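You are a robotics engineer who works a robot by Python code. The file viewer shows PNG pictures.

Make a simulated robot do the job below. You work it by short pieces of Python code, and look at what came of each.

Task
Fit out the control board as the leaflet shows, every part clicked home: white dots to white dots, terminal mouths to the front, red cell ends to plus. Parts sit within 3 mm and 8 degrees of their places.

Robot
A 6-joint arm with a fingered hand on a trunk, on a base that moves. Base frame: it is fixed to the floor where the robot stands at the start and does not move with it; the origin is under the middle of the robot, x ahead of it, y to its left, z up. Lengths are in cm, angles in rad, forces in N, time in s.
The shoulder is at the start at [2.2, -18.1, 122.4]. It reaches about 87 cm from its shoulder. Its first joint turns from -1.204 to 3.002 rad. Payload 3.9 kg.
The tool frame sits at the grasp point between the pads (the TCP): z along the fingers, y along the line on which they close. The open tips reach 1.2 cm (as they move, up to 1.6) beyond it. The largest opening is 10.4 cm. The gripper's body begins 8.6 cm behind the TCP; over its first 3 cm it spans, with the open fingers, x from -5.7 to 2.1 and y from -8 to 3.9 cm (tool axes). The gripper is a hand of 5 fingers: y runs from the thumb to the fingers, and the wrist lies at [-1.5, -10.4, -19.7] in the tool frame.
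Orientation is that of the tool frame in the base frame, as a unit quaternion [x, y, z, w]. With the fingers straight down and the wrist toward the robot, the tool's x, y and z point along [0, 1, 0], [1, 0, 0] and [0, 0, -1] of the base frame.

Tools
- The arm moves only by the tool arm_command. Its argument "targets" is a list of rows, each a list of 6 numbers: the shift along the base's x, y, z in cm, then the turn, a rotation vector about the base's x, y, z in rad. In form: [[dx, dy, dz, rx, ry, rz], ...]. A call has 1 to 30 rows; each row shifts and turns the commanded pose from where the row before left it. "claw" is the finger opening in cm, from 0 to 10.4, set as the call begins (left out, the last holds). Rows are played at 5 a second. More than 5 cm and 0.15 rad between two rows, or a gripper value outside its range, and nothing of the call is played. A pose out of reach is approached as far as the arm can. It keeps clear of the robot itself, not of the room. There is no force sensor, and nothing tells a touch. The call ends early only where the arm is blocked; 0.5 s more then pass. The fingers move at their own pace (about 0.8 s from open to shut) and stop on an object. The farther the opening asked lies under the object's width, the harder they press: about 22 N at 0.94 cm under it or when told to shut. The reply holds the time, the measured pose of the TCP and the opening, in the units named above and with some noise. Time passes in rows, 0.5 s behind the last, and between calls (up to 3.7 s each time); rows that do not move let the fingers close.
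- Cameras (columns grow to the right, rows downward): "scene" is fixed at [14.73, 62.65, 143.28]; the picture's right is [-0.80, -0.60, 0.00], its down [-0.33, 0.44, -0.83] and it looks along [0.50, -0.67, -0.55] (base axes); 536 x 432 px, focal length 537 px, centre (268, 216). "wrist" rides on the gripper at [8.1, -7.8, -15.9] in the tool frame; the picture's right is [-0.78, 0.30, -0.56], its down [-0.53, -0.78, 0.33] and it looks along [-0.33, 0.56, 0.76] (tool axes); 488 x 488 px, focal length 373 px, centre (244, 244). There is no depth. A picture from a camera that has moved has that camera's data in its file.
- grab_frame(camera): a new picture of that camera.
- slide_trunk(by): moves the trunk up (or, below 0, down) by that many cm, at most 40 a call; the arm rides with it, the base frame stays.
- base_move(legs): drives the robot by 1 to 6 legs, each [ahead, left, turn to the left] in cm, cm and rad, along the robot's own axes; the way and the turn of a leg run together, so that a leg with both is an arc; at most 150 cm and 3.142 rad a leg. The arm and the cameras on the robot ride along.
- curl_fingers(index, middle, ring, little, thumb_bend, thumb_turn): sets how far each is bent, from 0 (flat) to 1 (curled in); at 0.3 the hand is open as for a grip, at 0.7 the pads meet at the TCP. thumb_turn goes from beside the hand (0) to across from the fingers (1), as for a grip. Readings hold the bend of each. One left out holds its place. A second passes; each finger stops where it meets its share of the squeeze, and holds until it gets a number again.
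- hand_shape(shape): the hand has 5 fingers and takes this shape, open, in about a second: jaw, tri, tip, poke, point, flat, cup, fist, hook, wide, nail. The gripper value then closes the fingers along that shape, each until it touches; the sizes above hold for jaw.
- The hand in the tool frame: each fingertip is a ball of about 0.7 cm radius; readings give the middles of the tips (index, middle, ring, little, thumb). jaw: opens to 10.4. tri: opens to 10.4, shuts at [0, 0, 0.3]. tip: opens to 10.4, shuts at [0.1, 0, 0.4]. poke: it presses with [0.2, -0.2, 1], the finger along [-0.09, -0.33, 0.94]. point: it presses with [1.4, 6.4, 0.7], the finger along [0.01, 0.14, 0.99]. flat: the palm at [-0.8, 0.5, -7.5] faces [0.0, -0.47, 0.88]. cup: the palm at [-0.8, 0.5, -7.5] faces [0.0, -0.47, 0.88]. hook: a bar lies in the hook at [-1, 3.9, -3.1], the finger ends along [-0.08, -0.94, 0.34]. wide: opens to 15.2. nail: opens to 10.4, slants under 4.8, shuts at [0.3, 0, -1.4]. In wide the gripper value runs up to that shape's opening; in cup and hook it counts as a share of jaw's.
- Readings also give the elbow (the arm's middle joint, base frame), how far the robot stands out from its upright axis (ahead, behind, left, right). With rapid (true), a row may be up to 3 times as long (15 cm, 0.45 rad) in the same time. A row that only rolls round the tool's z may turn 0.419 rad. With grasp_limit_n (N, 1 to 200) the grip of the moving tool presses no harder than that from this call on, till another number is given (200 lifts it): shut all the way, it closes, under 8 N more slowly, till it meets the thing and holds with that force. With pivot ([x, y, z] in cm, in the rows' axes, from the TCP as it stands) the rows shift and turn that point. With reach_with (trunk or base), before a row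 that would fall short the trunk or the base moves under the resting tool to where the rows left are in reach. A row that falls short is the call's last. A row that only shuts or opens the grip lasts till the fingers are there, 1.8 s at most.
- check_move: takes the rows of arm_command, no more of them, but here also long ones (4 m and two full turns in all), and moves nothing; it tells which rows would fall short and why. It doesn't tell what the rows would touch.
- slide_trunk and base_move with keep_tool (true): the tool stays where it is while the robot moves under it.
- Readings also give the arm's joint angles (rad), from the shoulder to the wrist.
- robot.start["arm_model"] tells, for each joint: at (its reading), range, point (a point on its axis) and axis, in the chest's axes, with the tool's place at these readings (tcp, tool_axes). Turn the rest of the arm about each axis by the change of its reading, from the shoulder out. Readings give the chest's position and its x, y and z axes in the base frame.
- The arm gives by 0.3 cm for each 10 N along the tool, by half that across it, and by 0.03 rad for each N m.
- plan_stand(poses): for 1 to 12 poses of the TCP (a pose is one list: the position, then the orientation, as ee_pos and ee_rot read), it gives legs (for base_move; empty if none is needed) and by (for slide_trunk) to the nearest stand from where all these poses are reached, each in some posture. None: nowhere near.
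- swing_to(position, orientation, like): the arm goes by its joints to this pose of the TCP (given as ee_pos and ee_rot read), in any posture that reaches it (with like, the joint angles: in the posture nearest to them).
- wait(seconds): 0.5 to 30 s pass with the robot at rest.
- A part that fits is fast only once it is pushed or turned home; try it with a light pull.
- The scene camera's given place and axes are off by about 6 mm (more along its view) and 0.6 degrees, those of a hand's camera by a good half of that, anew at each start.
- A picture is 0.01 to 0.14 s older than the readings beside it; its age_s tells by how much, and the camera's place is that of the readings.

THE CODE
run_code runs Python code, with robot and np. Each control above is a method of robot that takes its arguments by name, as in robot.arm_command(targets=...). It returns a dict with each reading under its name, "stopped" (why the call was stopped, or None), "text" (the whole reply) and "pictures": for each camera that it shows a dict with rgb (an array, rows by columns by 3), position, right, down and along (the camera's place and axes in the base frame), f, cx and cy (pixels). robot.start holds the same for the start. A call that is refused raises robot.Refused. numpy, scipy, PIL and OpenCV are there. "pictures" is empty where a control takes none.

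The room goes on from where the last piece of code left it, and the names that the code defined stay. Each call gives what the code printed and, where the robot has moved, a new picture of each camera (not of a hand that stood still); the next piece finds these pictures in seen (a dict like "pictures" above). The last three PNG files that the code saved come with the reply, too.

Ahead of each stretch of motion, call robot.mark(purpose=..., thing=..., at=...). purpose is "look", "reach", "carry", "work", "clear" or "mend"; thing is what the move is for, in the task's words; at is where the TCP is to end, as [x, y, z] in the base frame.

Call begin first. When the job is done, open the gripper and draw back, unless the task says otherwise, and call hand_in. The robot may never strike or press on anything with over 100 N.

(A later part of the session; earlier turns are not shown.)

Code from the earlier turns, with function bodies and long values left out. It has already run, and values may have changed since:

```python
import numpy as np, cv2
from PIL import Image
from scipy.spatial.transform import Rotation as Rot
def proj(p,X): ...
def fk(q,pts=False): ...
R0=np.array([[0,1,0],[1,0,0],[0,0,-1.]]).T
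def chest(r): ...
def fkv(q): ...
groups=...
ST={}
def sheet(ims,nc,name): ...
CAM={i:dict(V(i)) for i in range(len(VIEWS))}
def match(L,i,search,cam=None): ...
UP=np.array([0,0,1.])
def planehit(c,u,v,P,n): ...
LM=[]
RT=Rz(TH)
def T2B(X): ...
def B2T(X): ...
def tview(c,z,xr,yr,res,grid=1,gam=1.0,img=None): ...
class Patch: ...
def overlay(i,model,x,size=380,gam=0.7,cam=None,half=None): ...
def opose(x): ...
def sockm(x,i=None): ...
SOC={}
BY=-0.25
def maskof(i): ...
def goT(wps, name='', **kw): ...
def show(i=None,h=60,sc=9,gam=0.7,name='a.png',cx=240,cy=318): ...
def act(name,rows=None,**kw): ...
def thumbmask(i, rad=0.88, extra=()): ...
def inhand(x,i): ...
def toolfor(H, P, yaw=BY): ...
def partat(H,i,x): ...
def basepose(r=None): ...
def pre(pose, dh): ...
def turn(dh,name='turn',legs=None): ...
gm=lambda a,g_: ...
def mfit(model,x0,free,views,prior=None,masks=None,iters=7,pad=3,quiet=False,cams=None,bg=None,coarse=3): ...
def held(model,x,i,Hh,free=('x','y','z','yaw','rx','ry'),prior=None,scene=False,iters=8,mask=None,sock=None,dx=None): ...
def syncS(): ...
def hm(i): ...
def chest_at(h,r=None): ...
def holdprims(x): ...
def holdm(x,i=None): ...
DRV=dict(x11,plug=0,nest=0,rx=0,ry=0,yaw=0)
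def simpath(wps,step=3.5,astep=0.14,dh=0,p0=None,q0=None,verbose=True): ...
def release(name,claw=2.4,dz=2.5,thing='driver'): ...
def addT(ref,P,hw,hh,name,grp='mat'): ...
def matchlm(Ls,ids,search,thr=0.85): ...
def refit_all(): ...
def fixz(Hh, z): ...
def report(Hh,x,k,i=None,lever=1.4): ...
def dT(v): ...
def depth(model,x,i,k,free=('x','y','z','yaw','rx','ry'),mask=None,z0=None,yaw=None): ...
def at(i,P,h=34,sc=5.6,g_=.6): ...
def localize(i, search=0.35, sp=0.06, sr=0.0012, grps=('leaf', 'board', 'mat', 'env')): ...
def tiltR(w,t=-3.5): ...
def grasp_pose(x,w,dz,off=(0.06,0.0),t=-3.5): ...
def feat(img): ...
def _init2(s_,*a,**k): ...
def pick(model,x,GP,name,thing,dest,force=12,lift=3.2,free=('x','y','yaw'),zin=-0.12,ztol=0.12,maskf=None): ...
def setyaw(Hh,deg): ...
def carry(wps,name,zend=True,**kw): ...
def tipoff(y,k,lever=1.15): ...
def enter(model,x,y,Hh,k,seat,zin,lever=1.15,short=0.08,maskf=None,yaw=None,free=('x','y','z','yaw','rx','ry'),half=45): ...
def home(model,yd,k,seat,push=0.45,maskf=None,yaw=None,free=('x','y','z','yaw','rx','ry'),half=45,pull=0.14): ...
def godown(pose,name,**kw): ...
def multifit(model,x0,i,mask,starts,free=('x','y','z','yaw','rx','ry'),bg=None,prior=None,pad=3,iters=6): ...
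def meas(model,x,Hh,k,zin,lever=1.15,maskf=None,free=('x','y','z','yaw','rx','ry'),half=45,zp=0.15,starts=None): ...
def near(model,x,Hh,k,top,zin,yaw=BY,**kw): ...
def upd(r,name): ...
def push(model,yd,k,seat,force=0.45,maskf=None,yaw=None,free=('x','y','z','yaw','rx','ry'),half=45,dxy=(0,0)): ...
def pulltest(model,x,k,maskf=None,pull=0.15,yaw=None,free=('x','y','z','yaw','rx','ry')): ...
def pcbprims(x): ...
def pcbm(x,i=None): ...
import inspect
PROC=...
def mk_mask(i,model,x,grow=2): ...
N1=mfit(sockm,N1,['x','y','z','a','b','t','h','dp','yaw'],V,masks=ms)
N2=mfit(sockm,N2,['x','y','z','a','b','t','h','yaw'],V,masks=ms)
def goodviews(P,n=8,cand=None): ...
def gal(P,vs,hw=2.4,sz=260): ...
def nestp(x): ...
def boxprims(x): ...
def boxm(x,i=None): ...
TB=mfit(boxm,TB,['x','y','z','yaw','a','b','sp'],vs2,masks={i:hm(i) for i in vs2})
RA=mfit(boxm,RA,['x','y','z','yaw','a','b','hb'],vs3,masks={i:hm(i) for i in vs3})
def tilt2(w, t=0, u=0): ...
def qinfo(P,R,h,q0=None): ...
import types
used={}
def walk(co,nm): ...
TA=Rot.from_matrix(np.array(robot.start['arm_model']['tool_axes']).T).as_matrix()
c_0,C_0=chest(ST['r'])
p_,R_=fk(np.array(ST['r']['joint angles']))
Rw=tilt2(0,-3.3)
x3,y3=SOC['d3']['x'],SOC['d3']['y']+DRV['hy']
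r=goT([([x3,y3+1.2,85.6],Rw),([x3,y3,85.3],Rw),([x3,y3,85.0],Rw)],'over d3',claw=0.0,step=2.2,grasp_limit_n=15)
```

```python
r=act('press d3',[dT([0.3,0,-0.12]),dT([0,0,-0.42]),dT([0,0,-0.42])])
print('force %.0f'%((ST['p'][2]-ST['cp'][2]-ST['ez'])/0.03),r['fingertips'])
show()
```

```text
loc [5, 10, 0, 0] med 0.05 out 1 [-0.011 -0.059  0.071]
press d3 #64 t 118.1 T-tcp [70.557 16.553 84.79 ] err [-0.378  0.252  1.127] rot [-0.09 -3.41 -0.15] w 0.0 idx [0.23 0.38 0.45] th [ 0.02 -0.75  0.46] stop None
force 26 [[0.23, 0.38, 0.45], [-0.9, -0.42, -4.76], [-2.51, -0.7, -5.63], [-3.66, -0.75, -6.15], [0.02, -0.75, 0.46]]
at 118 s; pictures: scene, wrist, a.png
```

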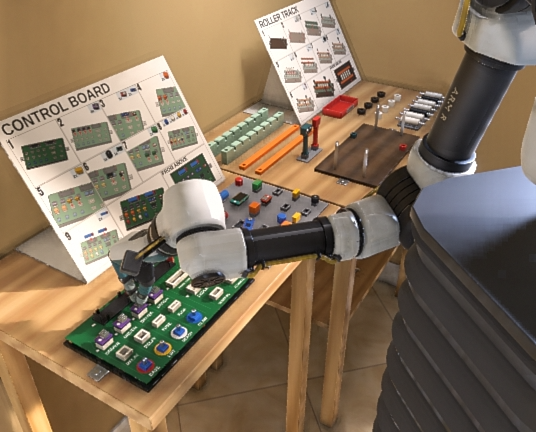

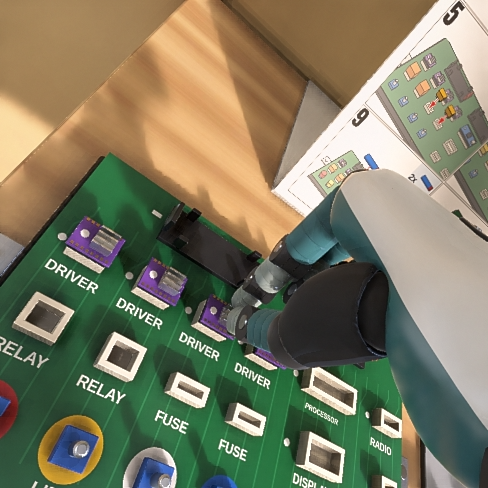

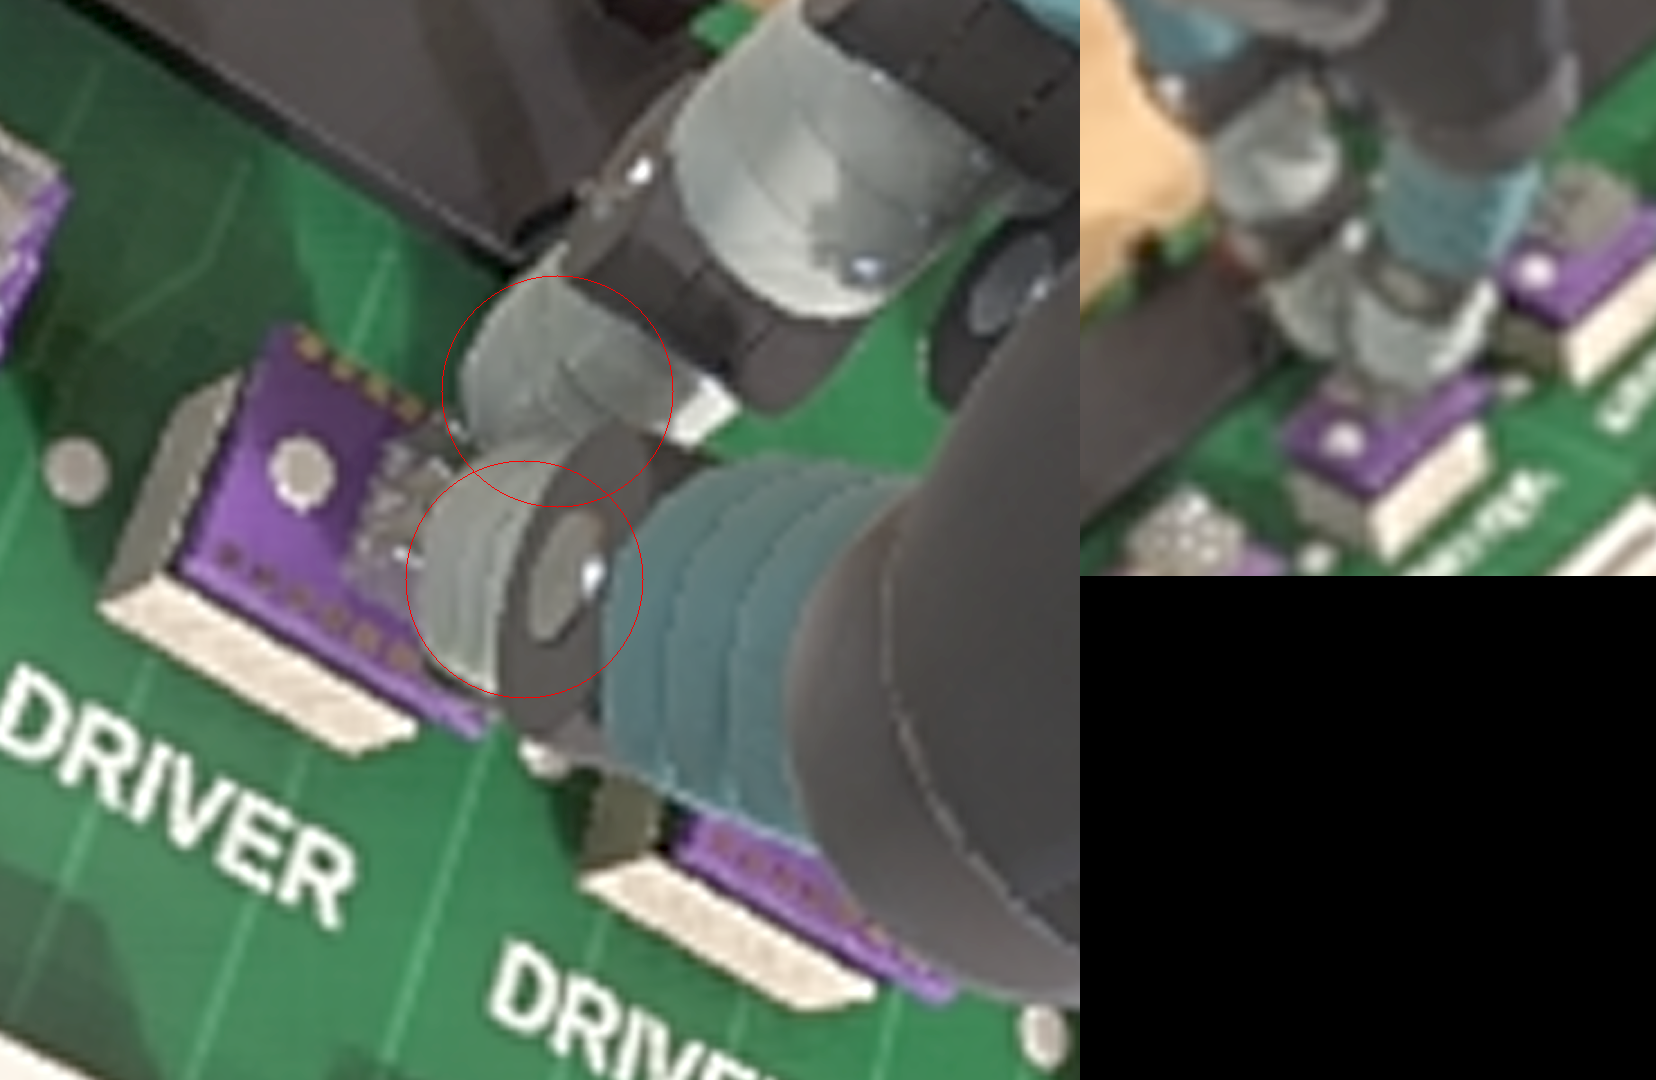

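```python
robot.mark(purpose='work',thing='driver',at=T2B([70.55,12.82,84.79]).tolist())
r=act('press d4',[dT([0,0,0.7]),dT([0,-0.3,0.65]),dT([0,-1.5,0.1]),dT([0,-1.5,-0.1]),dT([0,-0.42,-0.35]),dT([0,0,-0.5]),dT([0,0,-0.42])])
print('force %.0f'%((ST['p'][2]-ST['cp'][2]-ST['ez'])/0.03),r['fingertips'])
show()
# plan the way to the processor
dh=np.radians(38)-basepose()[1];print(dh)
PROC.update(ry=-6.)
def gp2(x,w,dz,off=(0.06,0.0),t=-1.5,u=0):
    R=tilt2(w,t,u);return B2T(T2B([x['x'],x['y'],x['z']+dz])-R@np.array([off[0],off[1],0])),R
GP=gp2(PROC,PROC['yaw']-90,-0.08,off=(0.03,-0.05),u=6);print(GP[0],np.degrees(Rot.from_matrix(R0@GP[1].T@opose(PROC)[1]).as_euler('xyz')))
```

```text
loc [12, 12, 0, 0] med 0.04 out 0 [-0.057  0.009  0.029]
press d4 #65 t 120.1 T-tcp [70.625 12.85  84.847] err [-0.31   0.269  1.104] rot [ 0.05 -3.49 -0.13] w 0.0 idx [0.17 0.44 0.46] th [-0.34 -0.28  0.39] stop None
force 26 [[0.17, 0.44, 0.46], [-0.93, -0.25, -5.61], [-2.49, -0.46, -6.29], [-3.6, -0.64, -6.85], [-0.34, -0.28, 0.39]]
-0.2847748842421547
[ 68.399 -12.303  81.794] [ 1.104  0.    90.   ]
at 121 s; pictures: scene, wrist, a.png
```

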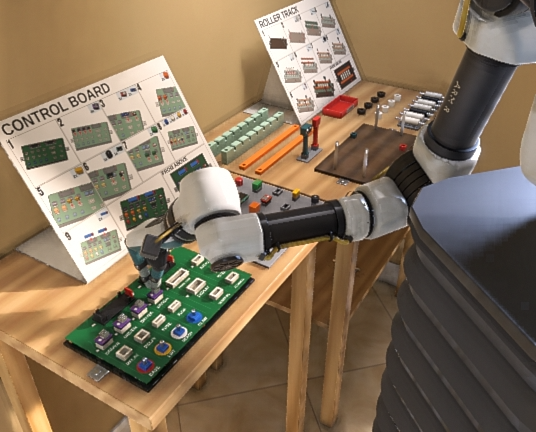

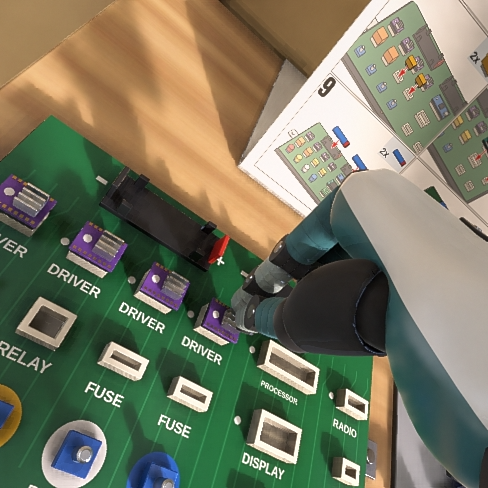

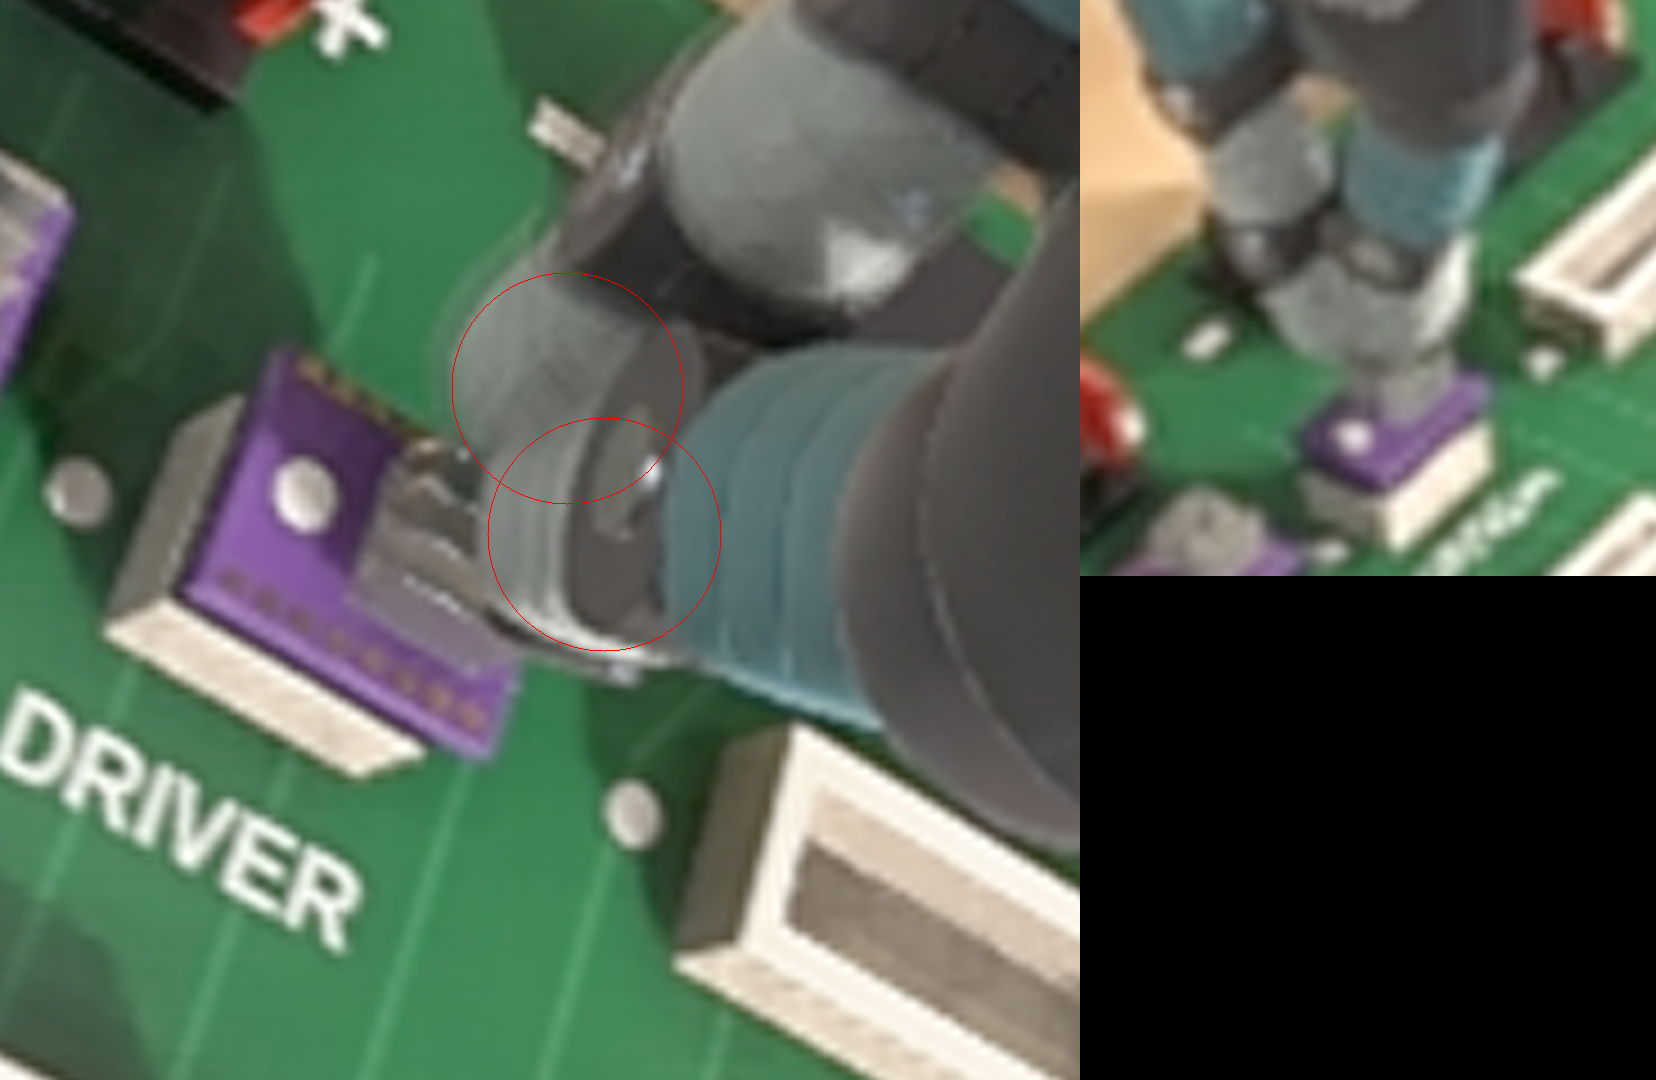

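```python
hov=(GP[0]+[0,0,3.6],GP[1]);pp_=pre(hov,dh);print(pp_[0])
p0=B2T(ST['p']);wps=[(p0+[0,0,1.4],ST['R']),(p0+[0,-0.8,2.0],ST['R']),(pp_[0]+[0,0,0.6],pp_[1])]
Q=simpath(wps)
ST['dp0']=-RT@np.array([-0.35,0.28,0.36])
robot.mark(purpose='reach',thing='processor',at=T2B(GP[0]).tolist())
r=goT(wps,'to proc',claw=5.4,raw=True,astep=0.14)
r=turn(dh)
print(B2T(ST['p'])-hov[0])
i=ST['i'];y=mfit(pcbm,PROC,['x','y','yaw','ry'],[i],masks={i:thumbmask(i)},iters=4)
sheet([overlay(i,pcbm,y,700,.6,half=70)],1,'a.png')
```

```text
[72.476  3.865 85.394]
rows 9 sig 0.40 lim 0.40 body 0.28 maxstep 0.11 end [-0.061  0.407  1.634 -0.27  -1.604  1.783]
  loc [64, 2, 0, 0] med 0.09 out 0 [ 0.04  -0.098  0.055]
to proc #66 t 124.5 T-tcp [72.712  3.709 85.835] err [-0.114  0.124  0.201] rot [  4.78  -4.31 -51.06] w 5.41 idx [0.01 3.39 0.4 ] th [-0.05 -3.53  0.28] stop None
  loc [19, 0, 2, 0] med 0.17 out 1 [0.067 0.034 0.032]
turn #67 t 126.0 T-tcp [ 68.769 -12.008  85.819] err [-0.228  0.413  0.186] rot [  4.31  -5.1  -66.89] w 5.41 idx [0.01 3.39 0.4 ] th [-0.05 -3.53  0.28] stop None
  base [13.17, 11.49, 0.667]
[0.37  0.295 0.426]
x=68.412 y=-12.225 yaw=22.805 ry=-7.409 rms 9.9 [67]
at 126 s; pictures: scene, wrist, a.png
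```

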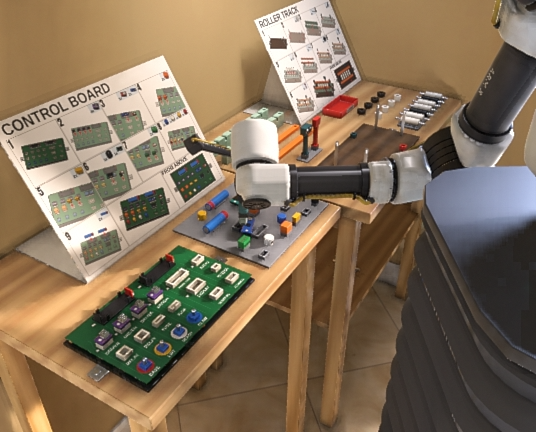

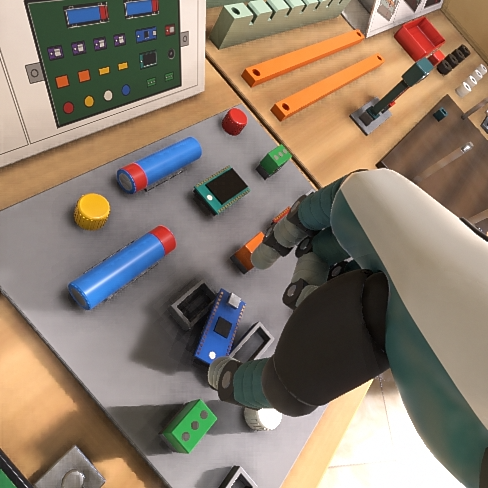

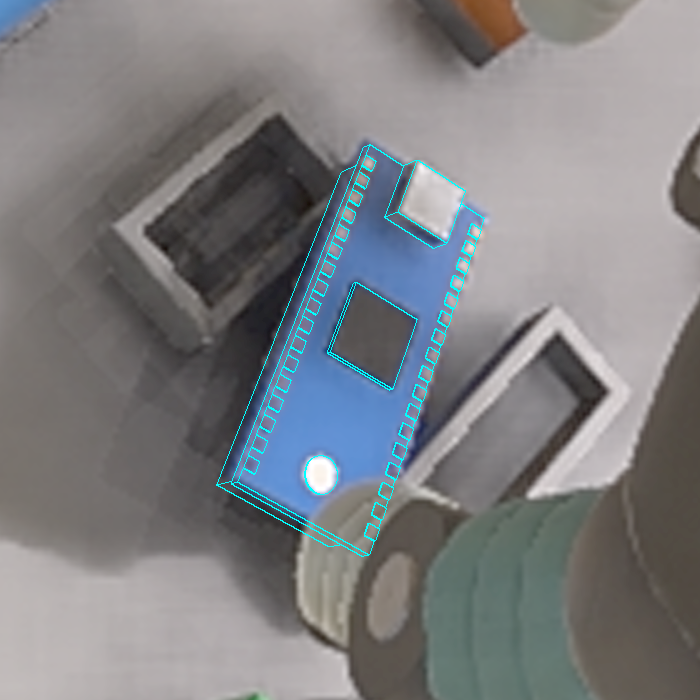

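```python
Vp=[7,49,50,67]
PROC.update(nest=0)
PROC=mfit(pcbm,PROC,['x','y','z','yaw','rx','ry','a','b','dy','dr','ha','hl','hy','hh','ua','uy','ul','uh','px','hb','i'],Vp,masks={i:hm(i) if i<60 else thumbmask(i) for i in Vp},iters=6,coarse=0)
GP=gp2(PROC,PROC['yaw']-90,-0.08,off=(0.0,-0.15),u=-PROC['ry']);print(GP[0])
r=goT([(GP[0]+[0,0,2.2],GP[1]),GP],'at proc',claw=5.1,step=1.2)
i=ST['i'];y=mfit(pcbm,PROC,['x','y','yaw','ry'],[i],masks={i:thumbmask(i)},iters=4)
print(inhand(y,i)[0],GP[1].T@(T2B([PROC['x'],PROC['y'],PROC['z']])-T2B(GP[0])))
sheet([overlay(i,pcbm,y,800,.6,half=90)],1,'a.png')
```

```text
x=68.413 y=-12.243 z=81.865 yaw=22.631 rx=-0.304 ry=-6.800 a=0.946 b=2.268 dy=1.741 dr=0.215 ha=0.480 hl=0.469 hy=-0.060 hh=0.073 ua=0.399 uy=-1.903 ul=0.385 uh=0.312 px=0.874 hb=0.491 i=0.025 rms 8.5 [7, 49, 50, 67]
[ 68.47  -12.382  81.789]
  loc [4, 0, 2, 0] med 0.17 out 1 [ 0.048 -0.005  0.062]
at proc #68 t 127.8 T-tcp [ 68.481 -12.281  81.869] err [-0.064  0.251  0.281] rot [  4.73  -5.26 -67.3 ] w 5.07 idx [-0.05  3.31  0.35] th [ 0.04 -3.3   0.24] stop None
x=68.388 y=-12.245 yaw=22.726 ry=-5.800 rms 9.7 [68]
[-0.073 -0.069 -0.006] [ 0.009 -0.148 -0.079]
at 128 s; pictures: scene, wrist, a.png
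```

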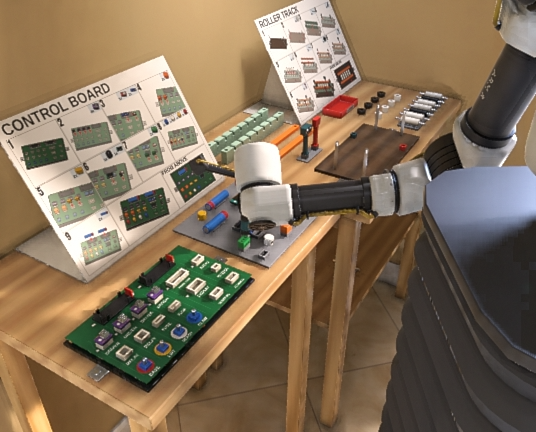

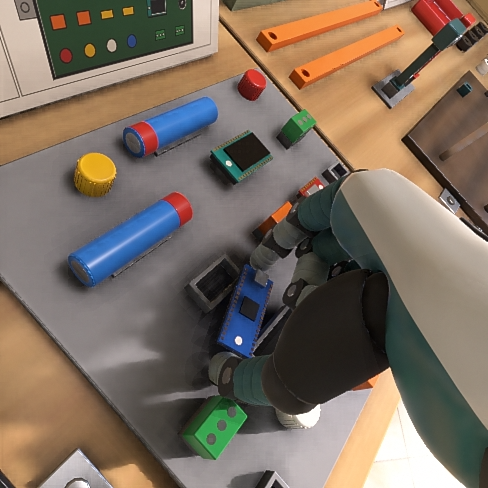

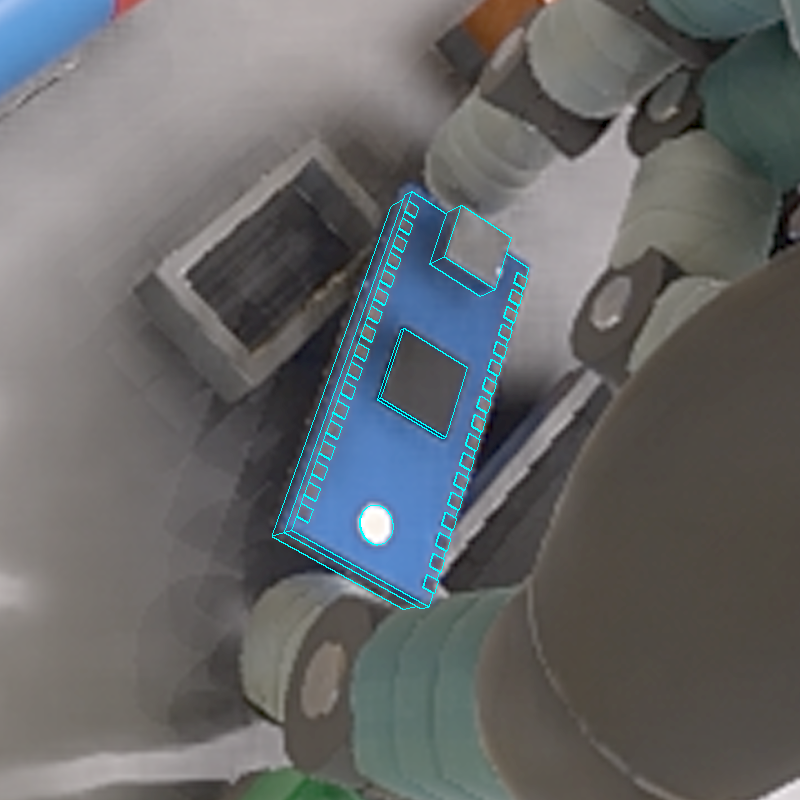

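```python
PROC.update(hb=0.73,i=0.11)
robot.mark(purpose='carry',thing='processor',at=T2B([70.28,7.44,82.95]).tolist())
for L in LM:
    if L['name'] in('proc','procchip'):L['gone']=True
H0_=inhand(dict(y,hb=.73,i=.11),ST['i']);lift=3.2
r=act('lift proc',[[0.]*6,[0,0,.15*lift,0,0,0],[0,0,.35*lift,0,0,0],[0,0,.5*lift,0,0,0]],claw=0.0,grasp_limit_n=11)
i=ST['i'];y,Hp=held(pcbm,PROC,i,H0_,prior={'z':0.3})
print(np.degrees(Rot.from_matrix(R0@Hp[1]).as_euler('xyz')))
sheet([overlay(i,pcbm,y,800,.6,half=90),at('S%d'%i,[y['x'],y['y'],y['z']],30,13)],2,'a.png')
```

```text
loc [14, 0, 2, 0] med 0.20 out 1 [0.075 0.026 0.078]
lift proc #69 t 129.8 T-tcp [ 68.386 -12.338  84.984] err [-0.16   0.194  0.197] rot [  4.78  -5.31 -67.34] w 3.89 idx [0.01 2.53 0.43] th [-0.08 -2.72  0.28] stop None
x=68.274 y=-12.505 z=84.999 yaw=22.821 rx=-1.329 ry=-5.393 rms 9.6 [69]
  in hand [-0.165  0.112 -0.03 ] [-0.613  1.174 90.171]
[ 0.359  1.137 90.178]
at 130 s; pictures: scene, wrist, a.png
```

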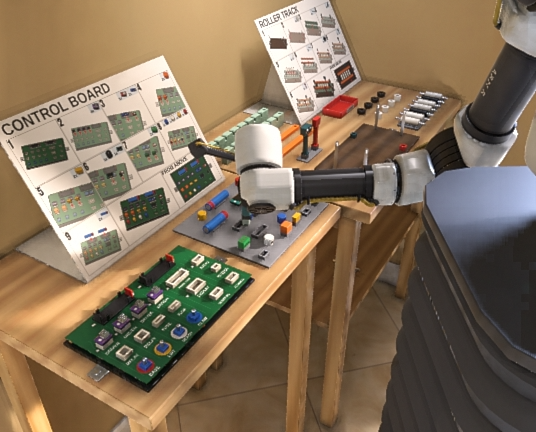

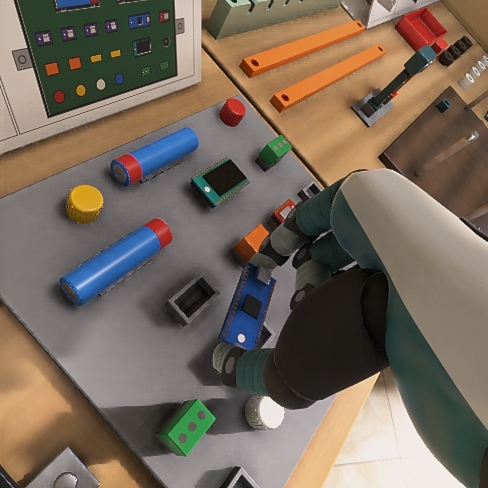

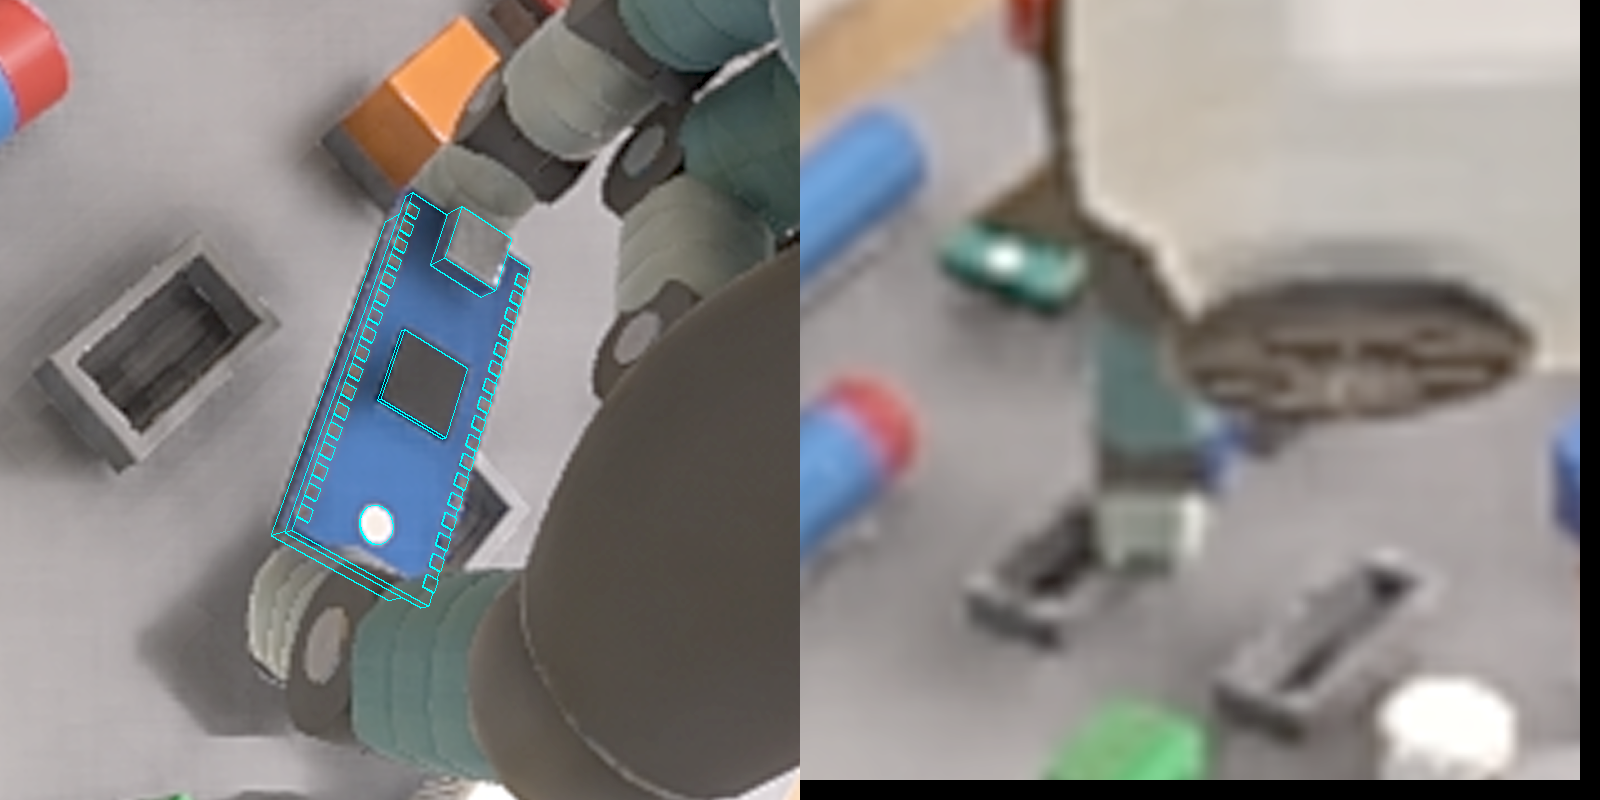

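```python
k='proc';S_=SOC[k]
Pn=toolfor(Hp,[S_['x'],S_['y'],83.95],BY)
wps=[(Pn[0]+[-0.2,-1.5,1.3],Pn[1]),(Pn[0]+[0,0,0.7],Pn[1]),Pn]
Q=simpath(wps,step=3.2)
r=goT(wps,'near proc',step=3.2);ST['ez']=ST['p'][2]-ST['cp'][2]
y,Hp=meas(pcbm,PROC,Hp,k,None,half=75,zp=0.2)
```

```text
rows 8 sig 0.29 lim 0.19 body 0.15 maxstep 0.14 end [ 0.53  -0.018  0.899 -0.569 -1.778  2.143]
  loc [0, 1, 1, 0] med 0.01 out 0 [ 0.044 -0.023 -0.005]
near proc #70 t 132.7 T-tcp [70.682  7.128 84.04 ] err [ 0.073 -0.228  0.315] rot [  0.75  -1.   -90.03] w 3.85 idx [0.01 2.53 0.43] th [-0.08 -2.72  0.28] stop None
    x=70.549 y=7.055 z=84.140 yaw=-0.223 rx=0.626 ry=1.827 cost 0.996
    x=70.515 y=7.020 z=84.071 yaw=-0.094 rx=0.254 ry=1.726 cost 0.997
    x=70.511 y=7.017 z=84.064 yaw=-0.104 rx=0.241 ry=2.125 cost 0.997
  in hand [-0.131  0.073 -0.102] [-1.69   2.93  89.773]
  part at 70.549 7.055 84.140  tip off 0.229 -0.372  rx 0.6 ry 1.8 yaw -0.2
at 133 s; pictures: scene, wrist, a.png
```

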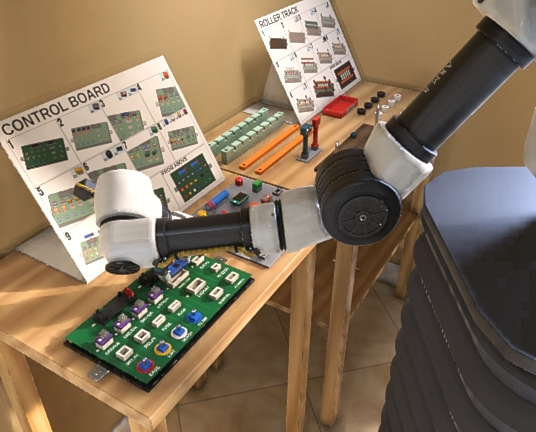

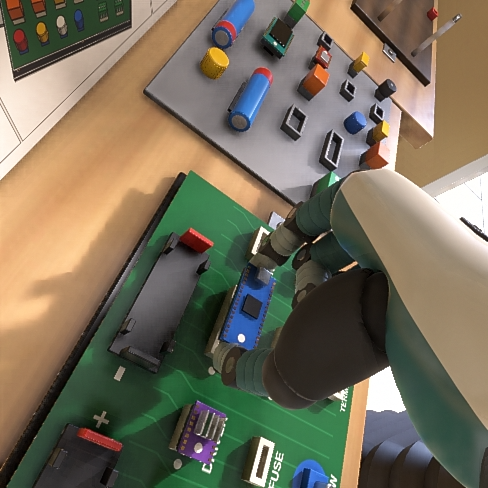

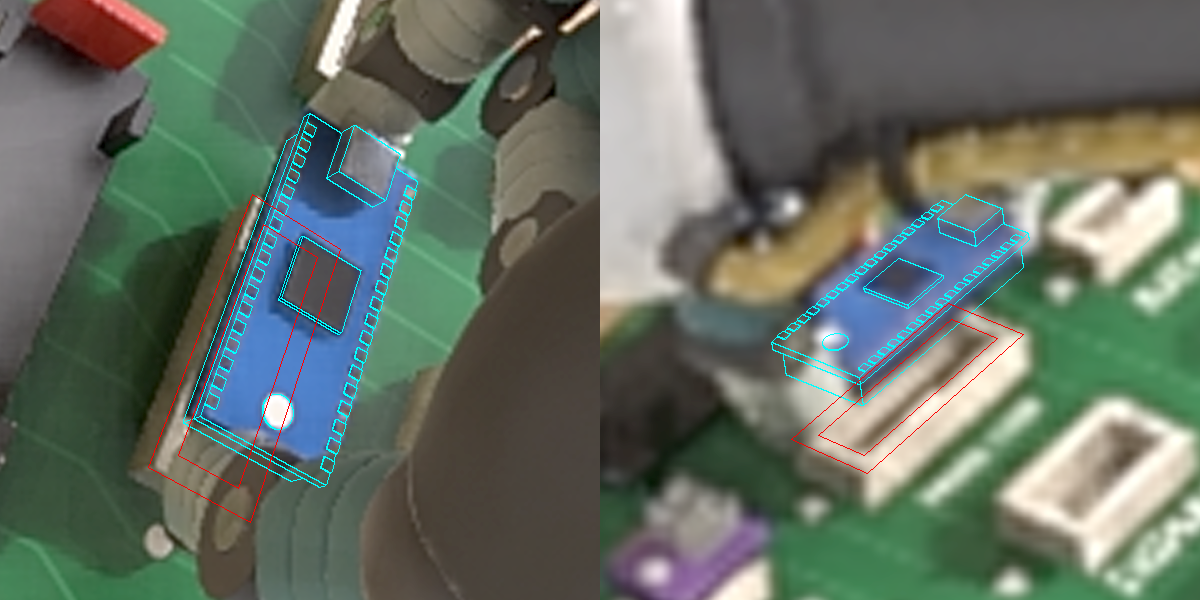

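```python
print(len(LM),groups)
from collections import Counter
print(Counter((L['grp'],L['ref']) for L in LM))
Image.fromarray(gm(cv2.resize(CAM[70]['rgb'],None,fx=2.6,fy=2.6,interpolation=cv2.INTER_CUBIC),.7)).save('a.png')
```

```text
150 [([('dA', 'same'), ('dB', 'same'), ('dC', 'flip'), ('dD', 'same')], ['d1', 'd2', 'd3', 'd4']), ([('radio', 'flip')], ['radio']), ([('proc', 'same')], ['proc']), ([('rA', 'sym'), ('rB', 'sym')], ['r1', 'r2']), ([('fA', 'sym'), ('fB', 'sym')], ['f1', 'f2']), ([('buzz', 'sym')], ['buzz']), ([('disp', 'same')], ['disp']), ([('tA', 'same'), ('tB', 'same')], ['t1', 't2']), ([('kr', 'round')], ['kr']), ([('ky', 'round')], ['ky']), ([('kw', 'round')], ['kw']), ([('kb', 'round')], ['kb']), ([('cA', 'cell'), ('cB', 'cellf')], ['c1', 'c2'])]
Counter({('leaf', 7): 44, ('leaf', 8): 36, ('leaf', 3): 34, ('board', 6): 25, ('mat', 8): 6, ('mat', 7): 3, ('mat', 20): 2})
at 133 s; pictures: a.png
```

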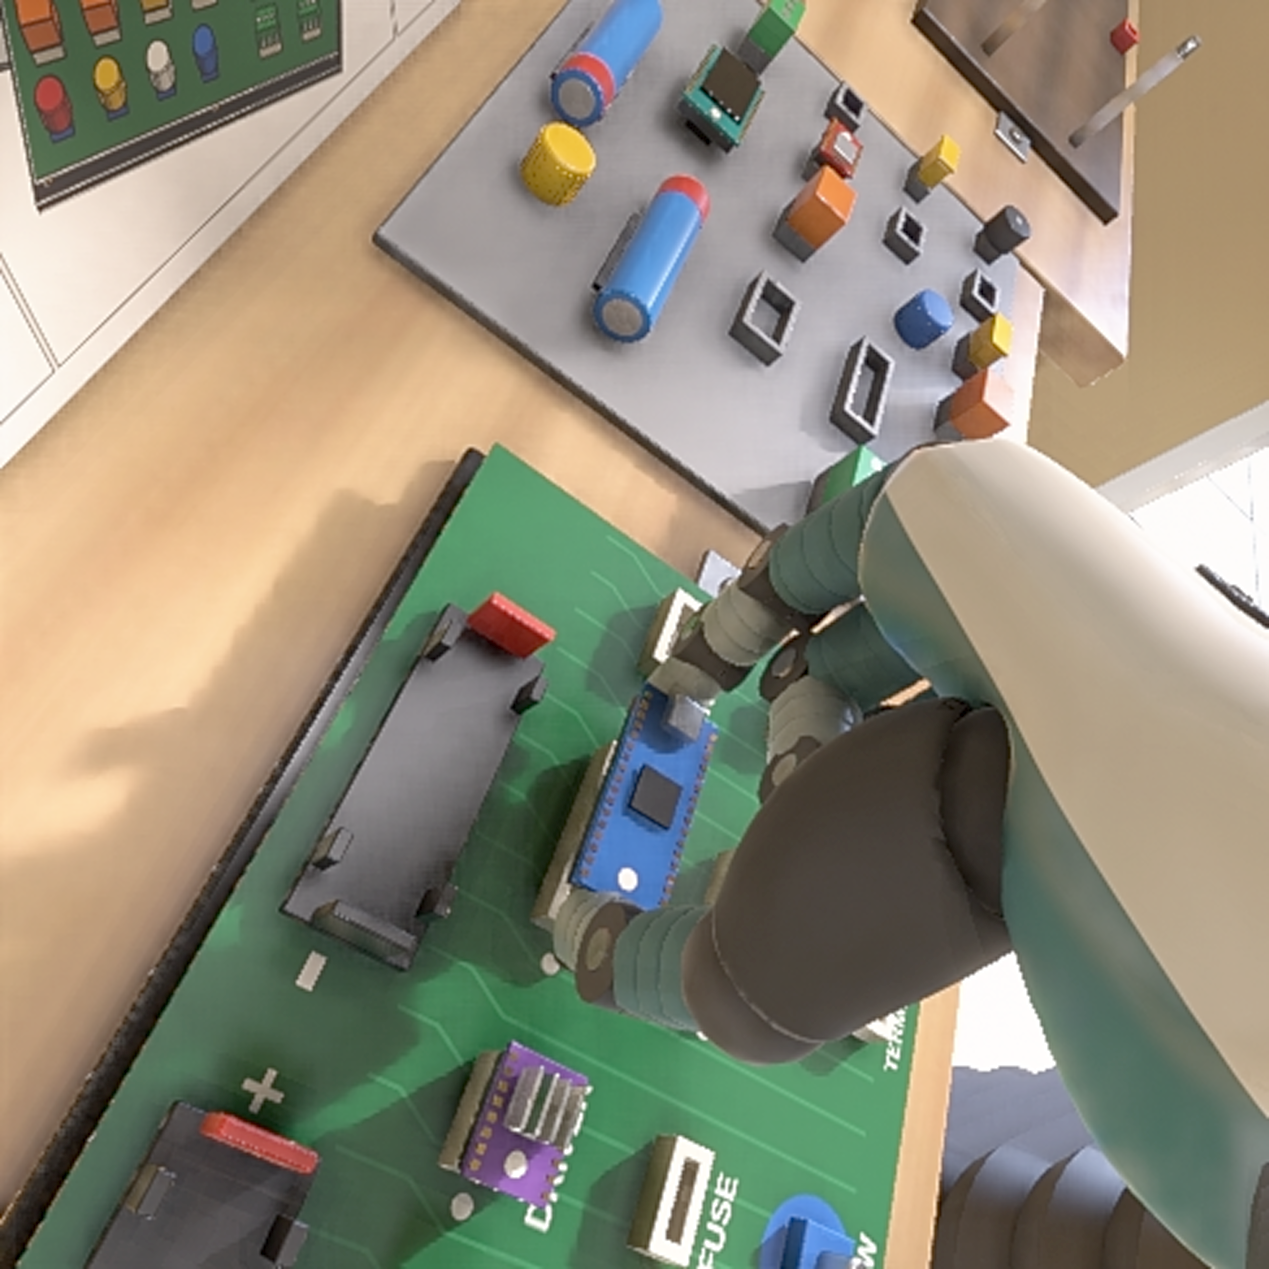

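```python
for L in LM:
    if L['grp']!='leaf':print(L['grp'],L['name'],L['ref'],np.round(B2T(L['X']),2),L['hw'],L['hh'],L.get('ok'),L.get('gone'),len(L['obs']),np.round(proj(CAM[70],L['X'])))
sheet([tview(CAM[j],81.56,(66,80),(-2,28),0.03,gam=.7) for j in(65,66,6,70)],2,'a.png')
```

```text
board d1 6 [68.87 23.97 81.55] 0.8 0.42 True None 34 [102. 788.]
board d2 6 [68.82 21.31 81.55] 0.8 0.42 True None 27 [139. 676.]
board d2 6 [68.81 20.22 81.55] 0.8 0.42 True None 27 [152. 636.]
board d3 6 [68.83 17.51 81.55] 0.8 0.42 True None 15 [179. 551.]
board d3 6 [68.82 16.43 81.55] 0.8 0.42 True None 12 [189. 521.]
board d4 6 [68.75 13.68 81.55] 0.8 0.42 True None 15 [212. 454.]
board d4 6 [68.75 12.6  81.54] 0.8 0.42 True None 13 [219. 431.]
board r1 6 [64.9  25.14 81.52] 0.8 0.42 True None 18 [187. 849.]
board r1 6 [64.88 24.02 81.55] 0.8 0.42 True None 38 [200. 799.]
board r2 6 [64.9  21.36 81.5 ] 0.8 0.42 True None 4 [222. 693.]
board r2 6 [64.87 20.24 81.55] 0.8 0.42 True None 46 [233. 655.]
board f1 6 [64.83 16.95 81.55] 1.0 0.42 True None 44 [255. 559.]
board f2 6 [64.81 13.16 81.55] 1.0 0.42 True None 35 [276. 470.]
board kw 6 [60.7  17.57 81.52] 0.8 0.42 True None 4 [316. 596.]
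board kw 6 [60.69 16.45 81.53] 0.8 0.42 True None 4 [320. 568.]
board kb 6 [60.7  13.16 81.56] 1.0 0.42 True None 5 [331. 495.]
board disp 6 [64.79  8.04 81.55] 0.8 0.42 True None 13 [297. 376.]
board disp 6 [64.78  6.96 81.55] 0.8 0.42 True None 13 [301. 360.]
board t1 6 [60.74  6.66 81.51] 0.8 0.42 True None 3 [347. 382.]
board t2 6 [60.69  3.2  81.56] 0.8 0.42 True None 5 [355. 334.]
board buzz 6 [64.72  2.35 81.53] 0.8 0.42 True None 9 [316. 297.]
board buzz 6 [64.72  1.26 81.51] 0.8 0.42 True None 9 [319. 284.]
board plus1 6 [74.43 14.11 81.58] 0.45 0.45 True None 10 [102. 419.]
board plus2 6 [74.37  3.73 81.53] 0.45 0.45 True None 7 [193. 237.]
board dotdisp 6 [66.3   9.84 81.55] 0.42 0.42 True None 36 [270. 396.]
mat dA 8 [ 70.53 -26.83  81.92] 0.36 0.4 True True 6 [331.  37.]
mat dB 8 [ 66.05 -22.44  81.95] 0.36 0.4 True True 8 [355.  87.]
mat radio 8 [ 70.51 -23.43  81.95] 0.4 0.5 True None 8 [326.  53.]
mat disp 8 [ 75.5  -18.23  81.84] 0.5 0.6 True None 14 [275.  44.]
mat proc 7 [ 67.76 -10.61  81.81] 0.6 0.6 True True 6 [321. 149.]
mat procchip 7 [ 68.46 -12.34  81.86] 0.7 0.6 True True 8 [320. 132.]
mat radiocan 8 [ 70.51 -22.28  82.18] 0.65 0.6 True None 5 [326.  57.]
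mat tA 8 [ 74.97 -26.3   82.71] 0.9 0.38 True None 4 [305.   3.]
mat tB 7 [66.11 -7.12 82.81] 0.9 0.38 True None 2 [337. 183.]
mat dC 20 [ 61.54 -24.3   81.92] 0.34 0.4 True True 4 [385. 105.]
mat fA 20 [ 66.15 -27.79  82.53] 1.15 0.55 True None 6 [365.  57.]
at 133 s; pictures: a.png
```

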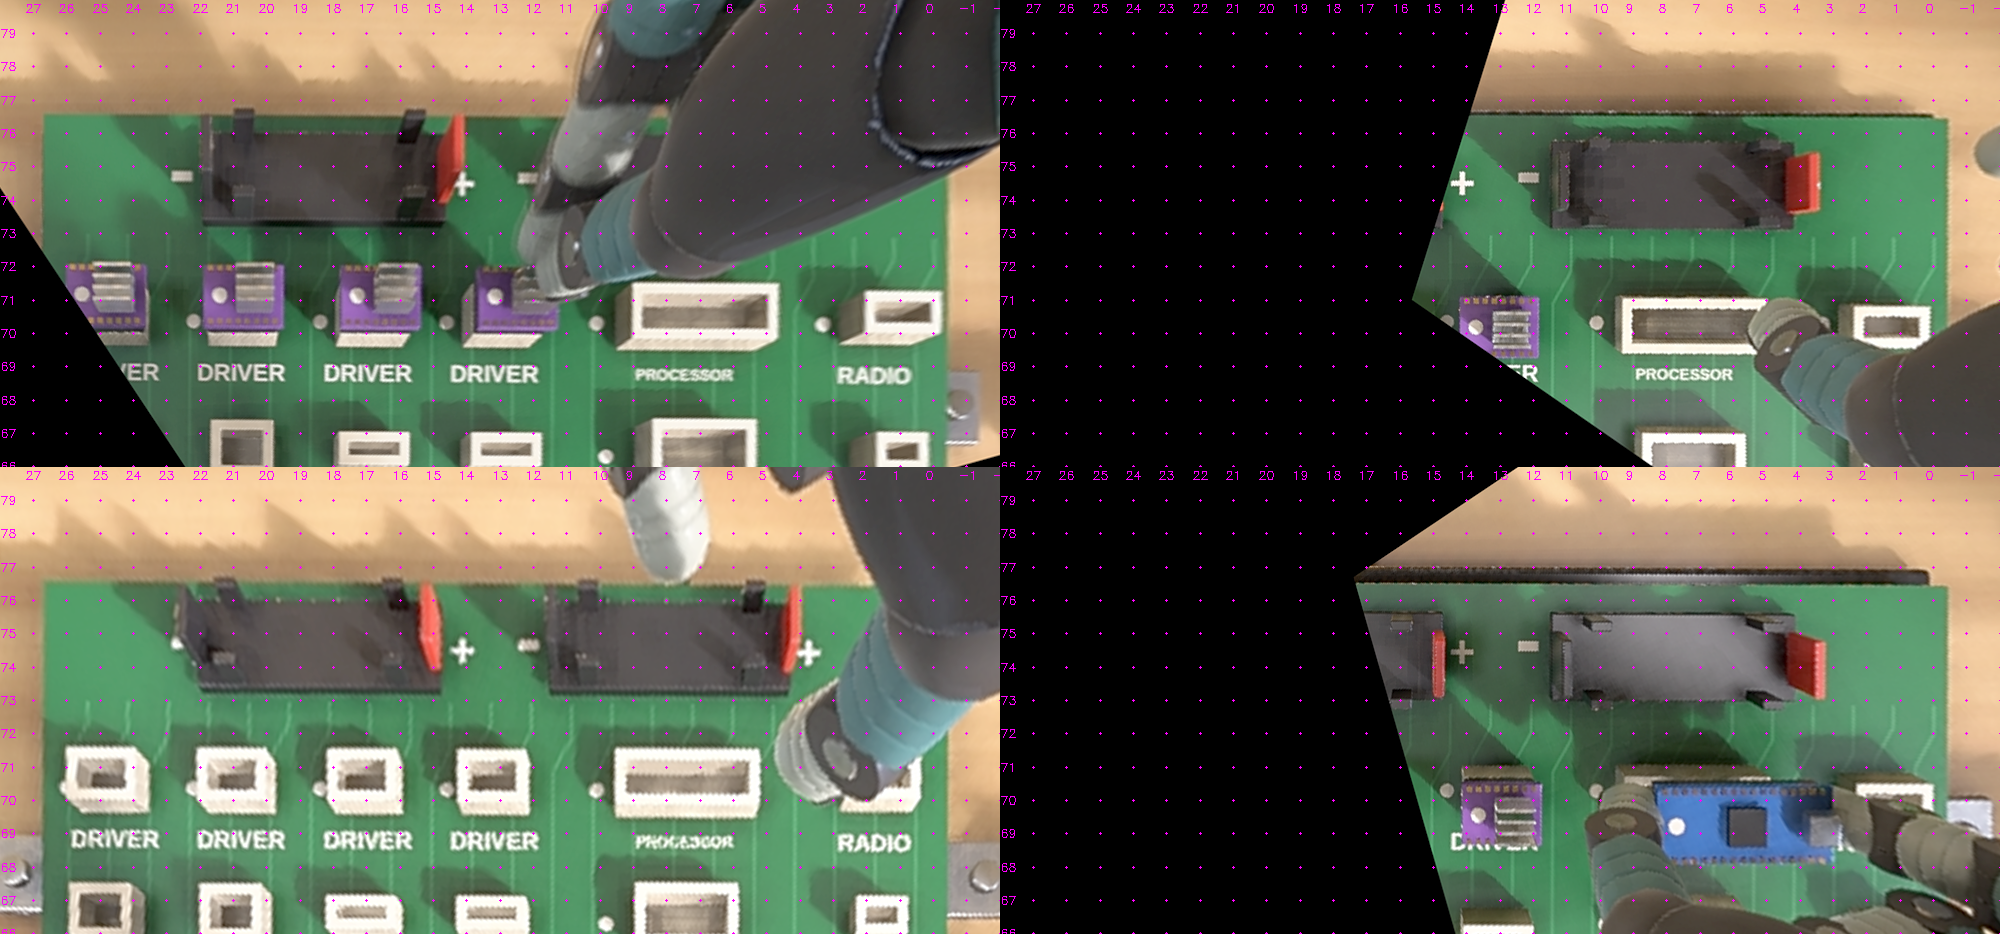

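```python
new=[]
for nm,P_,hw,hh,ref in[('minus2',[74.66,12.15,81.55],.5,.4,66),('minus1',[74.72,22.55,81.55],.5,.4,65),('plus1b',[74.47,14.13,81.55],.48,.48,66),('dotd2',[70.37,22.2,81.55],.33,.33,65),('dotd3',[70.35,18.4,81.55],.33,.33,65),('dotd4',[70.33,14.6,81.55],.33,.33,65),('dotproc',[70.3,10.1,81.55],.38,.38,65),('dotradio',[70.27,3.33,81.55],.36,.36,65),
    ('procA',[68.76,8.25,81.55],.75,.36,65),('procB',[68.75,6.75,81.55],.75,.36,65),('radioA',[68.73,2.35,81.55],.7,.42,65),('radioB',[68.72,1.2,81.55],.7,.42,65)]:
    L=addT(ref,P_,hw,hh,nm,'board');new.append(L)
ids=[6,12,13,14,19,23,24,34,38,47,48,52,53,62,63,64,65,66]
for L in new:
    for j in ids:
        if j==L['ref']:L['obs'][j]=L['uv'];continue
        m=match(L,j,0.25)
        if m and m[1]>0.88:L['obs'][j]=m[0]
    Ps=np.array([B2T(planehit(CAM[j],u[0],u[1],np.array([0,0,81.55]),UP)) for j,u in L['obs'].items()]);md=np.median(Ps,0)
    good=np.linalg.norm(Ps-md,axis=1)<0.06;L['X']=T2B(Ps[good].mean(0));L['ok']=True
    print(L['name'],len(Ps),good.sum(),np.round(Ps[good].mean(0),3),np.round(Ps[good].std(0),3),np.round(Ps[list(L['obs']).index(L['ref'])]-md,3))
# nests as fixed models
Vn=[7,50,67,69];ms={i:(hm(i) if i<60 else maskof(i)|thumbmask(i))|mk_mask(i,pcbm,PROC if i<69 else partat(Hp,69,PROC)) for i in Vn}
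N1.update(h=.73,dp=.7);N2.update(h=.73,dp=.7)
N1=mfit(sockm,N1,['x','y','z','a','b','t','yaw'],Vn[:3],masks=ms,coarse=0);N2=mfit(sockm,N2,['x','y','z','a','b','t','yaw'],Vn,masks=ms,coarse=0)
SOC['n1'],SOC['n2']=N1,N2
```

```text
minus2 2 2 [74.653 12.153 81.55 ] [0.007 0.003 0.   ] [ 0.007 -0.003  0.   ]
minus1 11 11 [74.721 22.541 81.55 ] [0.005 0.006 0.   ] [0.    0.008 0.   ]
plus1b 4 4 [74.459 14.119 81.55 ] [0.007 0.008 0.   ] [0.012 0.012 0.   ]
dotd2 11 11 [70.373 22.212 81.55 ] [0.004 0.007 0.   ] [-0.004 -0.011  0.   ]
dotd3 9 9 [70.358 18.406 81.55 ] [0.004 0.006 0.   ] [-0.009 -0.006  0.   ]
dotd4 4 4 [70.339 14.603 81.55 ] [0.005 0.002 0.   ] [-0.012 -0.003  0.   ]
dotproc 7 7 [70.299 10.09  81.55 ] [0.009 0.007 0.   ] [0.    0.008 0.   ]
dotradio 11 11 [70.268  3.326 81.55 ] [0.005 0.01  0.   ] [ 0.001 -0.     0.   ]
procA 9 9 [68.758  8.247 81.55 ] [0.004 0.007 0.   ] [0.003 0.    0.   ]
procB 13 13 [68.748  6.754 81.55 ] [0.003 0.01  0.   ] [ 0.002 -0.006  0.   ]
radioA 15 15 [68.727  2.355 81.55 ] [0.003 0.008 0.   ] [ 0.003 -0.005  0.   ]
radioB 14 14 [68.718  1.204 81.55 ] [0.003 0.007 0.   ] [ 0.001 -0.003  0.   ]
x=66.076 y=-12.956 z=81.183 a=0.558 b=1.857 t=0.238 yaw=-0.297 rms 5.3 [7, 50, 67]
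x=70.586 y=-12.500 z=81.192 a=0.649 b=1.252 t=0.232 yaw=-0.201 rms 5.4 [7, 50, 67, 69]
at 133 s; pictures: none, as the robot has not moved
```

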